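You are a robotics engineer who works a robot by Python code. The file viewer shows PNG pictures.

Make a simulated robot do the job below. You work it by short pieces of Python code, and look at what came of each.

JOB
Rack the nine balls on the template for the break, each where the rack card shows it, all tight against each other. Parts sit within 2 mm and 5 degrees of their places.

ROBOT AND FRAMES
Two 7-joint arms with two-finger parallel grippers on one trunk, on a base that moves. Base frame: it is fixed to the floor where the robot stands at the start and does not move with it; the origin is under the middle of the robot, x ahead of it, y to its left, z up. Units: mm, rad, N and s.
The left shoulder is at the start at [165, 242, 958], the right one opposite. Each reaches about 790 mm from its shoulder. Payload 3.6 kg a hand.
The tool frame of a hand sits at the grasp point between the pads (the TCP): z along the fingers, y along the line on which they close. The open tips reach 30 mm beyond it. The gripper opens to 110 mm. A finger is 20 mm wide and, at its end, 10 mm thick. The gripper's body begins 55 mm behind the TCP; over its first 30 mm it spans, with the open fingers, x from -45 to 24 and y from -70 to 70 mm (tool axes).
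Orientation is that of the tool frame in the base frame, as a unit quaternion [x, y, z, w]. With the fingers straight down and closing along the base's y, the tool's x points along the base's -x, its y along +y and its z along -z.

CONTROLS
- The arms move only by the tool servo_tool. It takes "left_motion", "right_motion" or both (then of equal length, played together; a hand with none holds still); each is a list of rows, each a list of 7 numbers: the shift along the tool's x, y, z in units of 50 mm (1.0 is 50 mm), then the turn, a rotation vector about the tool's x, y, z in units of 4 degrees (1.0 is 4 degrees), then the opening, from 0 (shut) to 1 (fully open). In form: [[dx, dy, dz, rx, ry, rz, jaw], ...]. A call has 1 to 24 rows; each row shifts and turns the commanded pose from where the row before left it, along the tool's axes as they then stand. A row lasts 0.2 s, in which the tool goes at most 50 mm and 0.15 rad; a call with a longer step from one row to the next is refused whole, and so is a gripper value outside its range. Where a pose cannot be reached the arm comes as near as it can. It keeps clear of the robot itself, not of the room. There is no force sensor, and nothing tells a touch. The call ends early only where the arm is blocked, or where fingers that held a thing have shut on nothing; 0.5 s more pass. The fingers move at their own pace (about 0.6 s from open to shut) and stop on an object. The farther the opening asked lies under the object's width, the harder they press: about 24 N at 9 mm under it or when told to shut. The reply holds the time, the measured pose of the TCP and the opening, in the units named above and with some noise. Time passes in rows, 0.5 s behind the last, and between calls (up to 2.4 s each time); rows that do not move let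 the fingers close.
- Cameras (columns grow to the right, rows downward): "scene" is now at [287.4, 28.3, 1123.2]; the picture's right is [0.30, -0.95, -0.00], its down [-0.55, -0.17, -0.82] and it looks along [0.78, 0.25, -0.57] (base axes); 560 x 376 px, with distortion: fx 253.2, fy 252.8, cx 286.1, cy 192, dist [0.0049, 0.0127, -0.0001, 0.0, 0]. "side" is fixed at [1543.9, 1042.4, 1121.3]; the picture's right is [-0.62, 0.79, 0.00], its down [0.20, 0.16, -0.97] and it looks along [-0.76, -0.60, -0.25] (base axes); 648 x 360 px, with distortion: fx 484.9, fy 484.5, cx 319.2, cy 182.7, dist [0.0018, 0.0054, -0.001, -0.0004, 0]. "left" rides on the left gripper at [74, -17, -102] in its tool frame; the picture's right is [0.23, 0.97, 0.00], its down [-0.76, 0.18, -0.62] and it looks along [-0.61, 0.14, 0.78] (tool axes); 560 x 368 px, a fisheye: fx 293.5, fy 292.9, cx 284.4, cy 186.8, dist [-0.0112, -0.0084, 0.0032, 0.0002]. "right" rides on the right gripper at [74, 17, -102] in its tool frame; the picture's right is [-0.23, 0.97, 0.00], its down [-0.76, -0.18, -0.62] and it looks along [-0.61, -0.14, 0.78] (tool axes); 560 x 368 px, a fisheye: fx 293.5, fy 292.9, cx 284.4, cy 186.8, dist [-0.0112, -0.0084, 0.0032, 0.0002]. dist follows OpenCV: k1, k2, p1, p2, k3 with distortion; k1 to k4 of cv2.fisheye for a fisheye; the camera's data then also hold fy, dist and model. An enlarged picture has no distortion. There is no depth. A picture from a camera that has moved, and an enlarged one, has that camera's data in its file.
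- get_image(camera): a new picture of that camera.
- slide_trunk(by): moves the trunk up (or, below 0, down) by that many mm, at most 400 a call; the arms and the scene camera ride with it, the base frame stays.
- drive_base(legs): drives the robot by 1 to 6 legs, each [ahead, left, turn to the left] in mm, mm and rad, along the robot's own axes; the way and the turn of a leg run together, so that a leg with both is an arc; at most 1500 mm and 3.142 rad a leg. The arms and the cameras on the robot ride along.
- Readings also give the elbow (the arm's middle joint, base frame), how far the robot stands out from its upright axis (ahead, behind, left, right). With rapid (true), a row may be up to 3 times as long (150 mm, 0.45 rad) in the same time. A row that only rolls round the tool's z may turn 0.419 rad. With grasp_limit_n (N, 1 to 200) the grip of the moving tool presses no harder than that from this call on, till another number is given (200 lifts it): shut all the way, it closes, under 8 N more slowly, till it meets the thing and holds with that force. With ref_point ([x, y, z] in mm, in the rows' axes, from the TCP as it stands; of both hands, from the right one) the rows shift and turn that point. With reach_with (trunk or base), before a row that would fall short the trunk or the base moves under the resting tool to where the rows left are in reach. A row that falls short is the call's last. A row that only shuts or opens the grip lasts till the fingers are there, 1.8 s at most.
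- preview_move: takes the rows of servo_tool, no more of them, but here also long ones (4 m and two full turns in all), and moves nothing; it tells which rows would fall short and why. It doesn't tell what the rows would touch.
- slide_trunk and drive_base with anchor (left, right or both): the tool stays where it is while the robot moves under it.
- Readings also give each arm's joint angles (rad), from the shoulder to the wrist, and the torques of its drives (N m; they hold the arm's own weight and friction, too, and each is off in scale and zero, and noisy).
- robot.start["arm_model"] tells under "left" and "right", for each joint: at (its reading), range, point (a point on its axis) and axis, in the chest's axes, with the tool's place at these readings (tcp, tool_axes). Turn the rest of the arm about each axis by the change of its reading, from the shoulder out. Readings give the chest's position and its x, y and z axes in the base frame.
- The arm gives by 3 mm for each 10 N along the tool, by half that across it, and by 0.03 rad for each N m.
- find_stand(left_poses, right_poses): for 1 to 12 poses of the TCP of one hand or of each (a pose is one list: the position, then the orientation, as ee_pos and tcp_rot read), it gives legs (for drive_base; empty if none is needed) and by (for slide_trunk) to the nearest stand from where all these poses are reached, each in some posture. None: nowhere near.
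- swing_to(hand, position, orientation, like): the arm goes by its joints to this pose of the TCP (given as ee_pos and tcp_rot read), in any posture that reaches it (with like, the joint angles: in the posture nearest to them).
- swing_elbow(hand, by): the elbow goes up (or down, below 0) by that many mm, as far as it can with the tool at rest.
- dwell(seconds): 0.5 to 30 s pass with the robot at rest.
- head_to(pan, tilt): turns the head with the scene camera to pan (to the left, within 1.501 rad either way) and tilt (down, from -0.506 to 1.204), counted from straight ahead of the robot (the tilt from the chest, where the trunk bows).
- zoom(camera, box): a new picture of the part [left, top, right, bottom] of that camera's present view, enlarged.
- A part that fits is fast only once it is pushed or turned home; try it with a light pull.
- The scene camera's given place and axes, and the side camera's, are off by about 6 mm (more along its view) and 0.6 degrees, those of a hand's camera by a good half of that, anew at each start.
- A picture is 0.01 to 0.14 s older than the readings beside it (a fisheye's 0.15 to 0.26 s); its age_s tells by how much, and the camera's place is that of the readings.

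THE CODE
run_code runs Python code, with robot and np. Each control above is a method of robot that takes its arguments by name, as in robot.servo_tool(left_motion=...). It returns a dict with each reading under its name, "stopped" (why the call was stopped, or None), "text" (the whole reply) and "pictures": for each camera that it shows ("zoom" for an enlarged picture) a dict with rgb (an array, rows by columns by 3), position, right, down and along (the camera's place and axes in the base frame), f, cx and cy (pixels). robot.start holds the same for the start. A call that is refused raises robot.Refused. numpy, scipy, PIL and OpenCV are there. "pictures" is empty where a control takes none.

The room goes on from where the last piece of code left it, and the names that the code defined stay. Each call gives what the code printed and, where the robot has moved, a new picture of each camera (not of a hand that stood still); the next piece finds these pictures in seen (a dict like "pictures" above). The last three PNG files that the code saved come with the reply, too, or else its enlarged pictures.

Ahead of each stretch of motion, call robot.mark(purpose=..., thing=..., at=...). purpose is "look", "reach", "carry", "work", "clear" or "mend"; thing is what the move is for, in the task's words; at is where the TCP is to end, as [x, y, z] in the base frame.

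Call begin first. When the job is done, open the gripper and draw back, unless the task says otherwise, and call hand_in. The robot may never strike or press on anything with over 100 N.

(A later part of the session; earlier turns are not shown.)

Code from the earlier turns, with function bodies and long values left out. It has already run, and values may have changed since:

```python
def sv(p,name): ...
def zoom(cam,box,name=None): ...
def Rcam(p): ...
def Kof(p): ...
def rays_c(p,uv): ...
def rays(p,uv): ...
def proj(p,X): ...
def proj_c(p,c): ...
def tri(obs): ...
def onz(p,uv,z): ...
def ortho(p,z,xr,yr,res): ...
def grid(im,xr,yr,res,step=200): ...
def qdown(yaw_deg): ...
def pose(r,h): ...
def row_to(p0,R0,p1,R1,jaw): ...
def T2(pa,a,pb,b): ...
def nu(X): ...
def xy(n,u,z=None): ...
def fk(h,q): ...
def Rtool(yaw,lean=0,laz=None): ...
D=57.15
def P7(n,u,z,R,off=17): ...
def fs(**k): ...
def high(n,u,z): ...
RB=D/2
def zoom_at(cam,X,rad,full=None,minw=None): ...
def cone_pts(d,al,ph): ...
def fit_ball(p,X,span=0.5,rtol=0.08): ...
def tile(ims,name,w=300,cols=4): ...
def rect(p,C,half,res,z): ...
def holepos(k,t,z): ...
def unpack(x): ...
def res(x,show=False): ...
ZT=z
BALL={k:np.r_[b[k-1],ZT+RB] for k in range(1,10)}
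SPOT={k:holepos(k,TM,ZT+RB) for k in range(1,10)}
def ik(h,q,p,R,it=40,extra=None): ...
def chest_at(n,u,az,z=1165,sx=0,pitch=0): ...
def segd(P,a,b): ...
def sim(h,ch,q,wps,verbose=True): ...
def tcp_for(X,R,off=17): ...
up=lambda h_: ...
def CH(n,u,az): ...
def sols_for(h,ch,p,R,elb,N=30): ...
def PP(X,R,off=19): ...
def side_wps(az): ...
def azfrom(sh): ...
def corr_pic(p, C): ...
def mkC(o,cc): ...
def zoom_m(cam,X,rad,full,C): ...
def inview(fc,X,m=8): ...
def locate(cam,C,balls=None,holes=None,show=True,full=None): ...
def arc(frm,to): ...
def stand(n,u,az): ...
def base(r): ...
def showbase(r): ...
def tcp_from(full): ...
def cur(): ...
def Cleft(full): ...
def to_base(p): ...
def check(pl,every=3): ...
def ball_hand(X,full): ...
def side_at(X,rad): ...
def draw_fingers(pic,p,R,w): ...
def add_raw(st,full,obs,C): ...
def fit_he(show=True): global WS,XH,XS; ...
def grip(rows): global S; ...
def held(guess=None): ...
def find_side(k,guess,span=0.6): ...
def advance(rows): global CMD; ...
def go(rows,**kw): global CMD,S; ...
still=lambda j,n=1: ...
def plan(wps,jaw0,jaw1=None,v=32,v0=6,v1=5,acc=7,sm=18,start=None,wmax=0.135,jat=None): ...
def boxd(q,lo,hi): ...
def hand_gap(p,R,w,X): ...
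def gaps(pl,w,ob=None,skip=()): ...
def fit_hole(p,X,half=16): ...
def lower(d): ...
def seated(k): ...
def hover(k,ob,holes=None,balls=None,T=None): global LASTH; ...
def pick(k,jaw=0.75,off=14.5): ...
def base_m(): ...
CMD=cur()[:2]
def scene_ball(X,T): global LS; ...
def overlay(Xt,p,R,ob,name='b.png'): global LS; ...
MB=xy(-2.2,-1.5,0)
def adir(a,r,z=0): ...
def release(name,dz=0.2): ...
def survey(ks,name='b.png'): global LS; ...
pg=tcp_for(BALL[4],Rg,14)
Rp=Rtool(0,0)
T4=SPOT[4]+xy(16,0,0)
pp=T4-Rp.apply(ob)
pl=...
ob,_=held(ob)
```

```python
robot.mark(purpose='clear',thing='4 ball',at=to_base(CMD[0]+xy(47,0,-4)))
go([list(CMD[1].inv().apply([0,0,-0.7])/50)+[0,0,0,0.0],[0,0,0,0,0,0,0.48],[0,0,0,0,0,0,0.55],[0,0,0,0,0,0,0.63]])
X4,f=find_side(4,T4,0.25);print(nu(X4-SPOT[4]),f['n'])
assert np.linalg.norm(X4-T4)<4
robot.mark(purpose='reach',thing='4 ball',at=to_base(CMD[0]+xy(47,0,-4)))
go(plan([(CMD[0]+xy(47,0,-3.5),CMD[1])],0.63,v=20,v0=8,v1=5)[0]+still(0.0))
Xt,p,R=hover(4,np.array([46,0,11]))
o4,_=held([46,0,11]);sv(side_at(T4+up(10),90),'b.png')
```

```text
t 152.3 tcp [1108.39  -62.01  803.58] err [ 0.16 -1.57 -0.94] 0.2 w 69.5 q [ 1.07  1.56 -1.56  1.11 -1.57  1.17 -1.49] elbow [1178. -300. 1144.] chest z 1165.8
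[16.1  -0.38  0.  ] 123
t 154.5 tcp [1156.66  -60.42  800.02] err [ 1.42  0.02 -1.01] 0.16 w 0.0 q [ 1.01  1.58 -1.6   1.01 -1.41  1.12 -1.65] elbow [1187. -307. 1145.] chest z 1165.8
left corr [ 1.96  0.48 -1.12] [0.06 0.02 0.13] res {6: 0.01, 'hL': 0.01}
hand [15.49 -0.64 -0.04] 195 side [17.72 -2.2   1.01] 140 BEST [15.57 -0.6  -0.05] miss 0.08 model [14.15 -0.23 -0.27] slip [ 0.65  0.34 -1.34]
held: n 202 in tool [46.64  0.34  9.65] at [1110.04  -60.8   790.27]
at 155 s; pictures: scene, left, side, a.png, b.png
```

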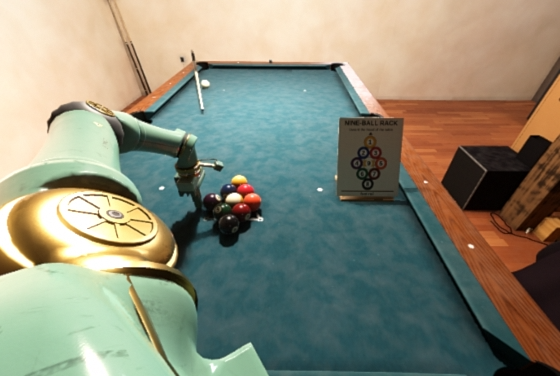

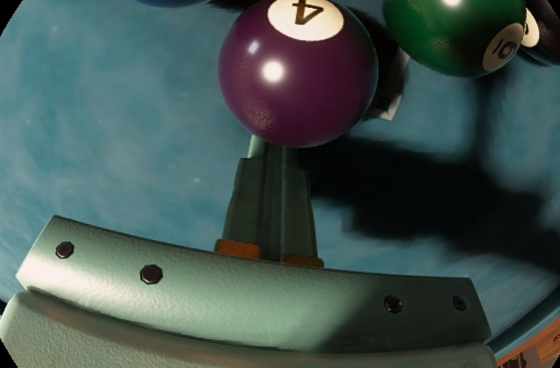

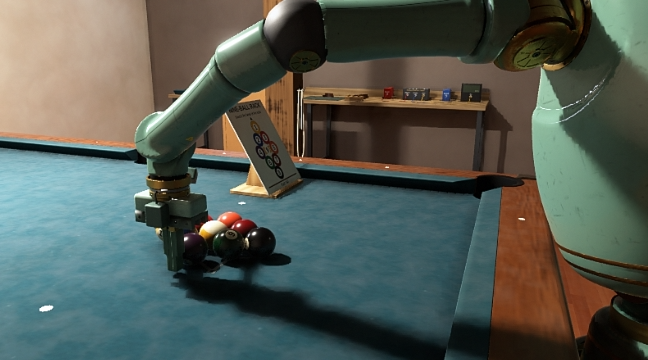

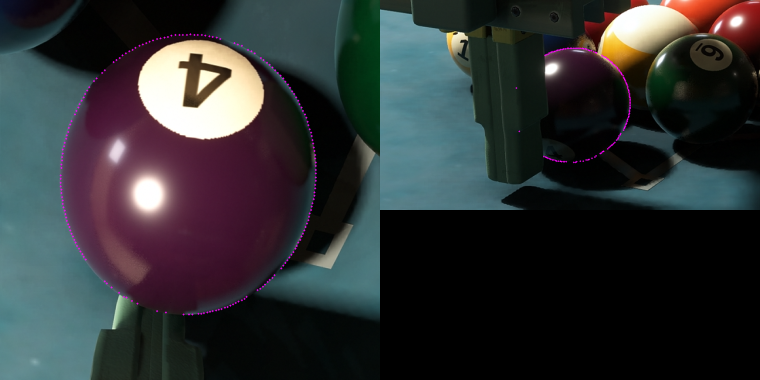

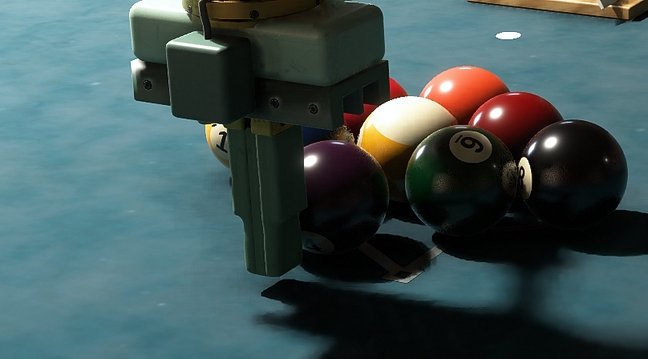

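```python
def mv(n,u,z,j=0.0): return list(CMD[1].inv().apply(xy(n,u,z))/50)+[0,0,0,j]
robot.mark(purpose='work',thing='4 ball',at=to_base(CMD[0]+xy(-21.3,0,7.7)))
go([mv(-3.5,0,0),mv(-2.5,0,0),mv(-2,0,0)]+[mv(-1.9,0,1.1)]*7+still(0.0))
Xt,p,R=hover(4,np.array([40,0,18]));o4,_=held([40,0,18]);BALL[4]=np.r_[Xt[:2],ZT+RB]
o=survey(range(1,10))
```

```text
t 157.1 tcp [1134.79  -61.66  809.03] err [ 0.86 -1.22  0.31] 0.17 w 0.0 q [ 1.03  1.59 -1.56  1.08 -1.5   1.15 -1.57] elbow [1185. -304. 1152.] chest z 1165.8
left corr [ 2.16  0.2  -1.85] [ 0.13 -0.01  0.02] res {6: 0.02, 8: 0.04, 'hL': 0.03}
hand [ 0.   -0.13 -0.32] 159 side [ 3.42 -2.4   1.55] 134 BEST [ 0.07  0.01 -0.08] miss 0.20 model [-1.69 -1.39  1.73] slip [ 0.52 -1.1   0.25]
held: n 159 in tool [40.51 -1.09 18.24] at [1094.33  -60.54  790.68]
1 side [1.12 1.55] 86 scene [0.08 0.2 ] 146
2 side [0.58 0.53] 86 scene [ 0.05 -4.34] 104
3 side [2.31 0.76] 37 scene [-0.01  0.15] 148
4 side [ 0.29 -0.03] 124 scene [0.04 0.2 ] 137
5 side [-1.95  1.05] 105 scene [-0.02 -0.21] 170
6 side [ 0.33 -0.23] 175 scene [ 0.09 -0.13] 167
7 side [-0.5   0.19] 101 scene [-0.15 -0.04] 166
8 side [ 0.01 -0.16] 178 scene [ 0.04 -0.01] 174
9 side [ 1.71 -1.27] 105 scene [0.13 0.03] 143
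at 157 s; pictures: scene, left, side, a.png, b.png
```

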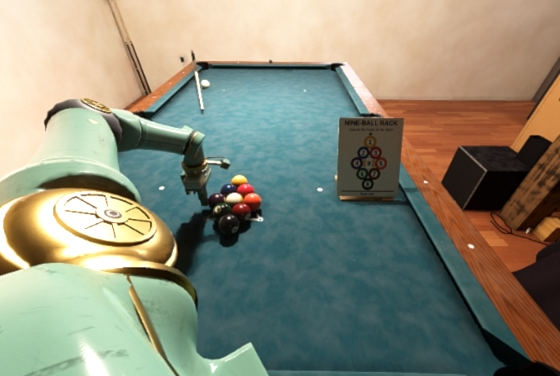

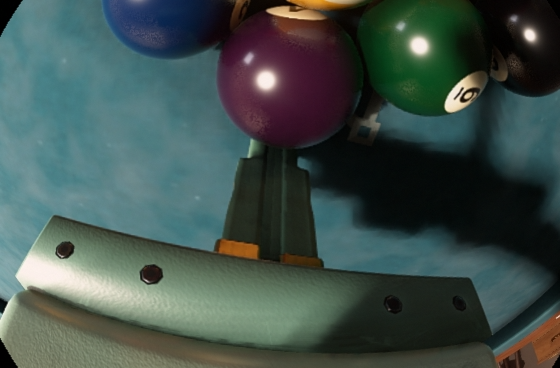

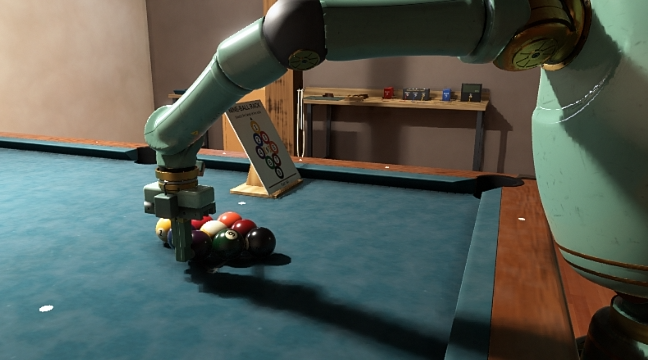

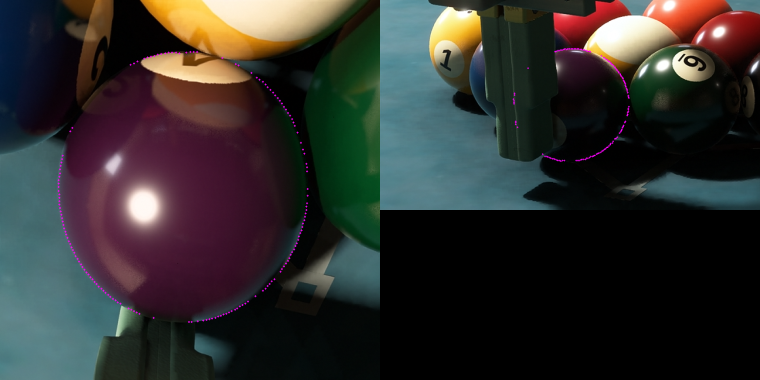

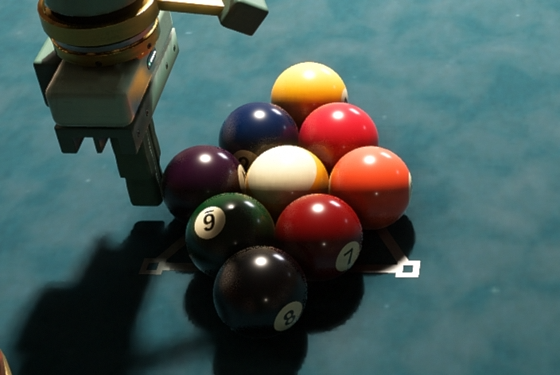

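```python
BALL[4]=SPOT[4].copy()
pe=xy(1060,-190,1020)
pl=plan([(CMD[0]+xy(16,0,12),Rp),(CMD[0]+xy(22,-8,85),Rp),(pe,Rtool(-70,0))],0.0,1.0,v=42,acc=10,v0=6,sm=10,jat=6);check(pl,5);gaps(pl,0)
assert 'every row' in robot.preview_move(left_motion=pl[0])['text']
robot.mark(purpose='clear',thing='rack',at=to_base(pe))
go(pl[0]+still(1.0,2))
o=survey(range(1,10))
p,R,full=cur();L=locate('left',Cleft(full),full=full)
Pm={k:f['o']+f['d']*(ZT+RB-f['o'][2])/f['d'][2] for k in range(1,10) for f in [fit_ball(zoom_m('left',SPOT[k],45,full,L['C']),SPOT[k],span=0.12,rtol=0.015)]}
print({k:nu(v-SPOT[k])[:2].round(2).tolist() for k,v in Pm.items()})
print('gaps',{(a,b):round(float(np.linalg.norm(Pm[a]-Pm[b])-D),2) for a in Pm for b in Pm if a<b and np.linalg.norm(SPOT[a]-SPOT[b])<60})
sv(zoom_m('left',SPOT[9],140,full,L['C']),'a.png');sv(side_at(SPOT[9],110),'c.png')
```

```text
0 [1138.  -60.  812.] [ 1.04  1.59 -1.55  1.05 -1.5   1.17 -1.6 ] err 0 elb [1185. -306. 1148.] card 651 457 433 cam 369
5 [1138.  -91.  917.] [ 1.09  1.85 -1.36  1.39 -1.72  1.42 -1.75] err 0 elb [1233. -347. 1204.] card 724 490 452 cam 402
10 [1089. -154.  982.] [ 1.07  2.02 -1.18  1.78 -1.8   1.55 -2.15] err 0 elb [1254. -381. 1242.] card 747 500 444 cam 451
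15 [1060. -190. 1020.] [ 1.05  2.09 -1.04  1.95 -1.8   1.64 -2.42] err 0 elb [1259. -395. 1259.] card 749 514 449 cam 495
16 every row is in reach
gaps (hand, held ball) {4: (-1.2, 99.0)}
t 160.8 tcp [1060.17 -191.28 1019.5 ] err [ 0.17 -1.28 -0.5 ] 0.27 w 109.8 q [ 1.13  2.08 -1.08  1.96 -1.84  1.69 -2.42] elbow [1266. -395. 1251.] chest z 1166.1
1 side [-0.06  0.35] 161 scene [0.17 0.36] 164
2 side [-0.33  1.32] 118 scene [-0.23 -0.08] 143
3 side [-0.81  0.78] 100 scene [0.04 0.01] 154
4 side [ 0.27 -0.02] 195 scene [0.03 0.08] 166
5 side [-1.9   1.03] 105 scene [-0.09 -0.26] 170
6 side [ 0.33 -0.22] 188 scene [ 0.06 -0.1 ] 166
7 side [-0.57  0.23] 104 scene [0.   0.02] 160
8 side [ 0.01 -0.16] 176 scene [-0.03  0.08] 175
9 side [ 0.08 -0.07] 106 scene [0.22 0.93] 159
left corr [ 2.76 -3.07  0.17] [ 0.38 -0.04  0.09] res {6: 0.12, 7: 0.04, 8: 0.03, 9: 0.03, 5: 0.13, 3: 0.07, 2: 0.08, 1: 0.02, 4: 0.11, 'hR': 0.13, 'hL': 0.06}
{1: [0.04, 0.17], 2: [-0.07, -0.06], 3: [-0.1, -0.05], 4: [-0.1, -0.08], 5: [-0.15, -0.04], 6: [0.08, -0.03], 7: [-0.1, -0.03], 8: [-0.03, -0.04], 9: [-0.01, 0.01]}
gaps {(1, 2): 0.18, (1, 3): 0.29, (2, 3): 0.06, (2, 4): 0.03, (2, 9): -0.06, (3, 5): 0.04, (3, 9): 0.02, (4, 6): -0.1, (4, 9): -0.06, (5, 7): 0.04, (5, 9): 0.17, (6, 7): 0.21, (6, 8): 0.09, (6, 9): 0.11, (7, 8): 0.07, (7, 9): 0.11}
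at 161 s; pictures: scene, left, side, b.png, a.png, c.png
```

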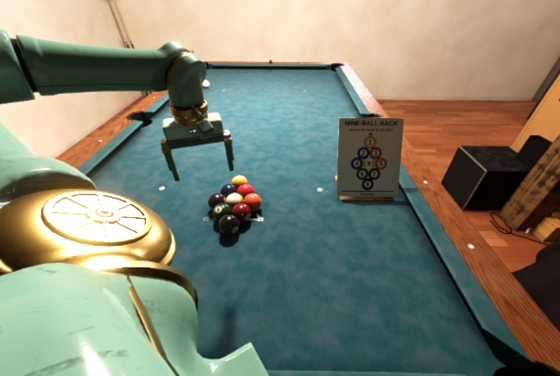

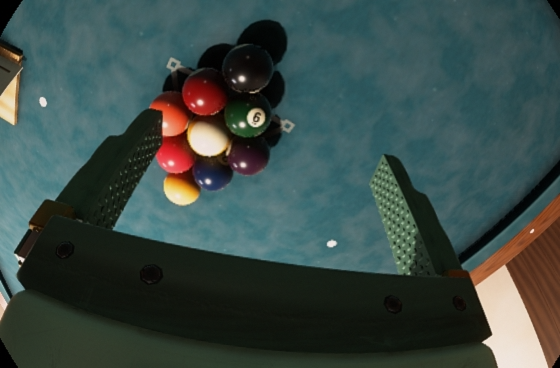

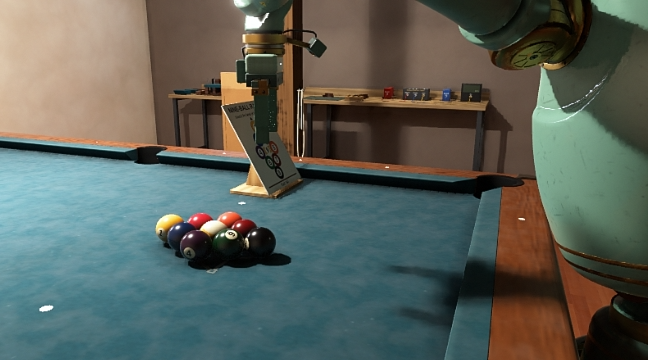

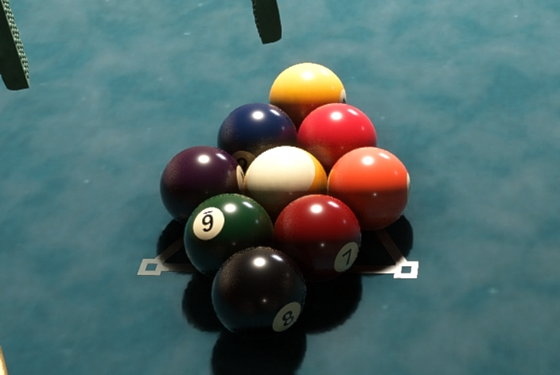

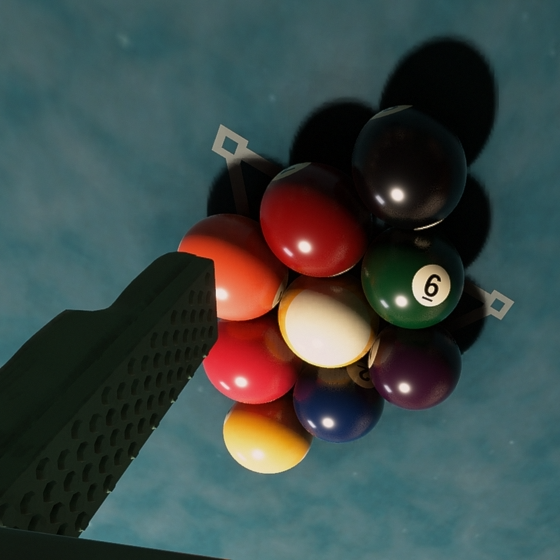

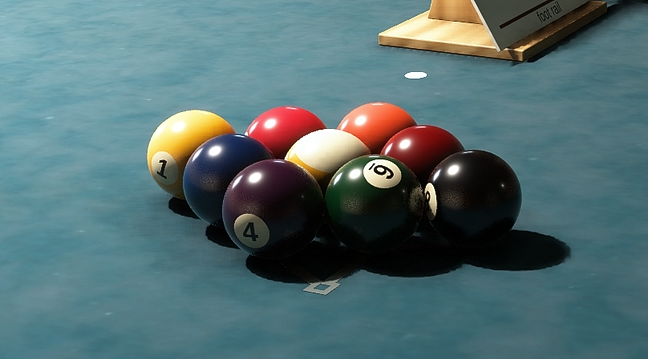

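Request:
hand_in()

```text
Handed in.
```

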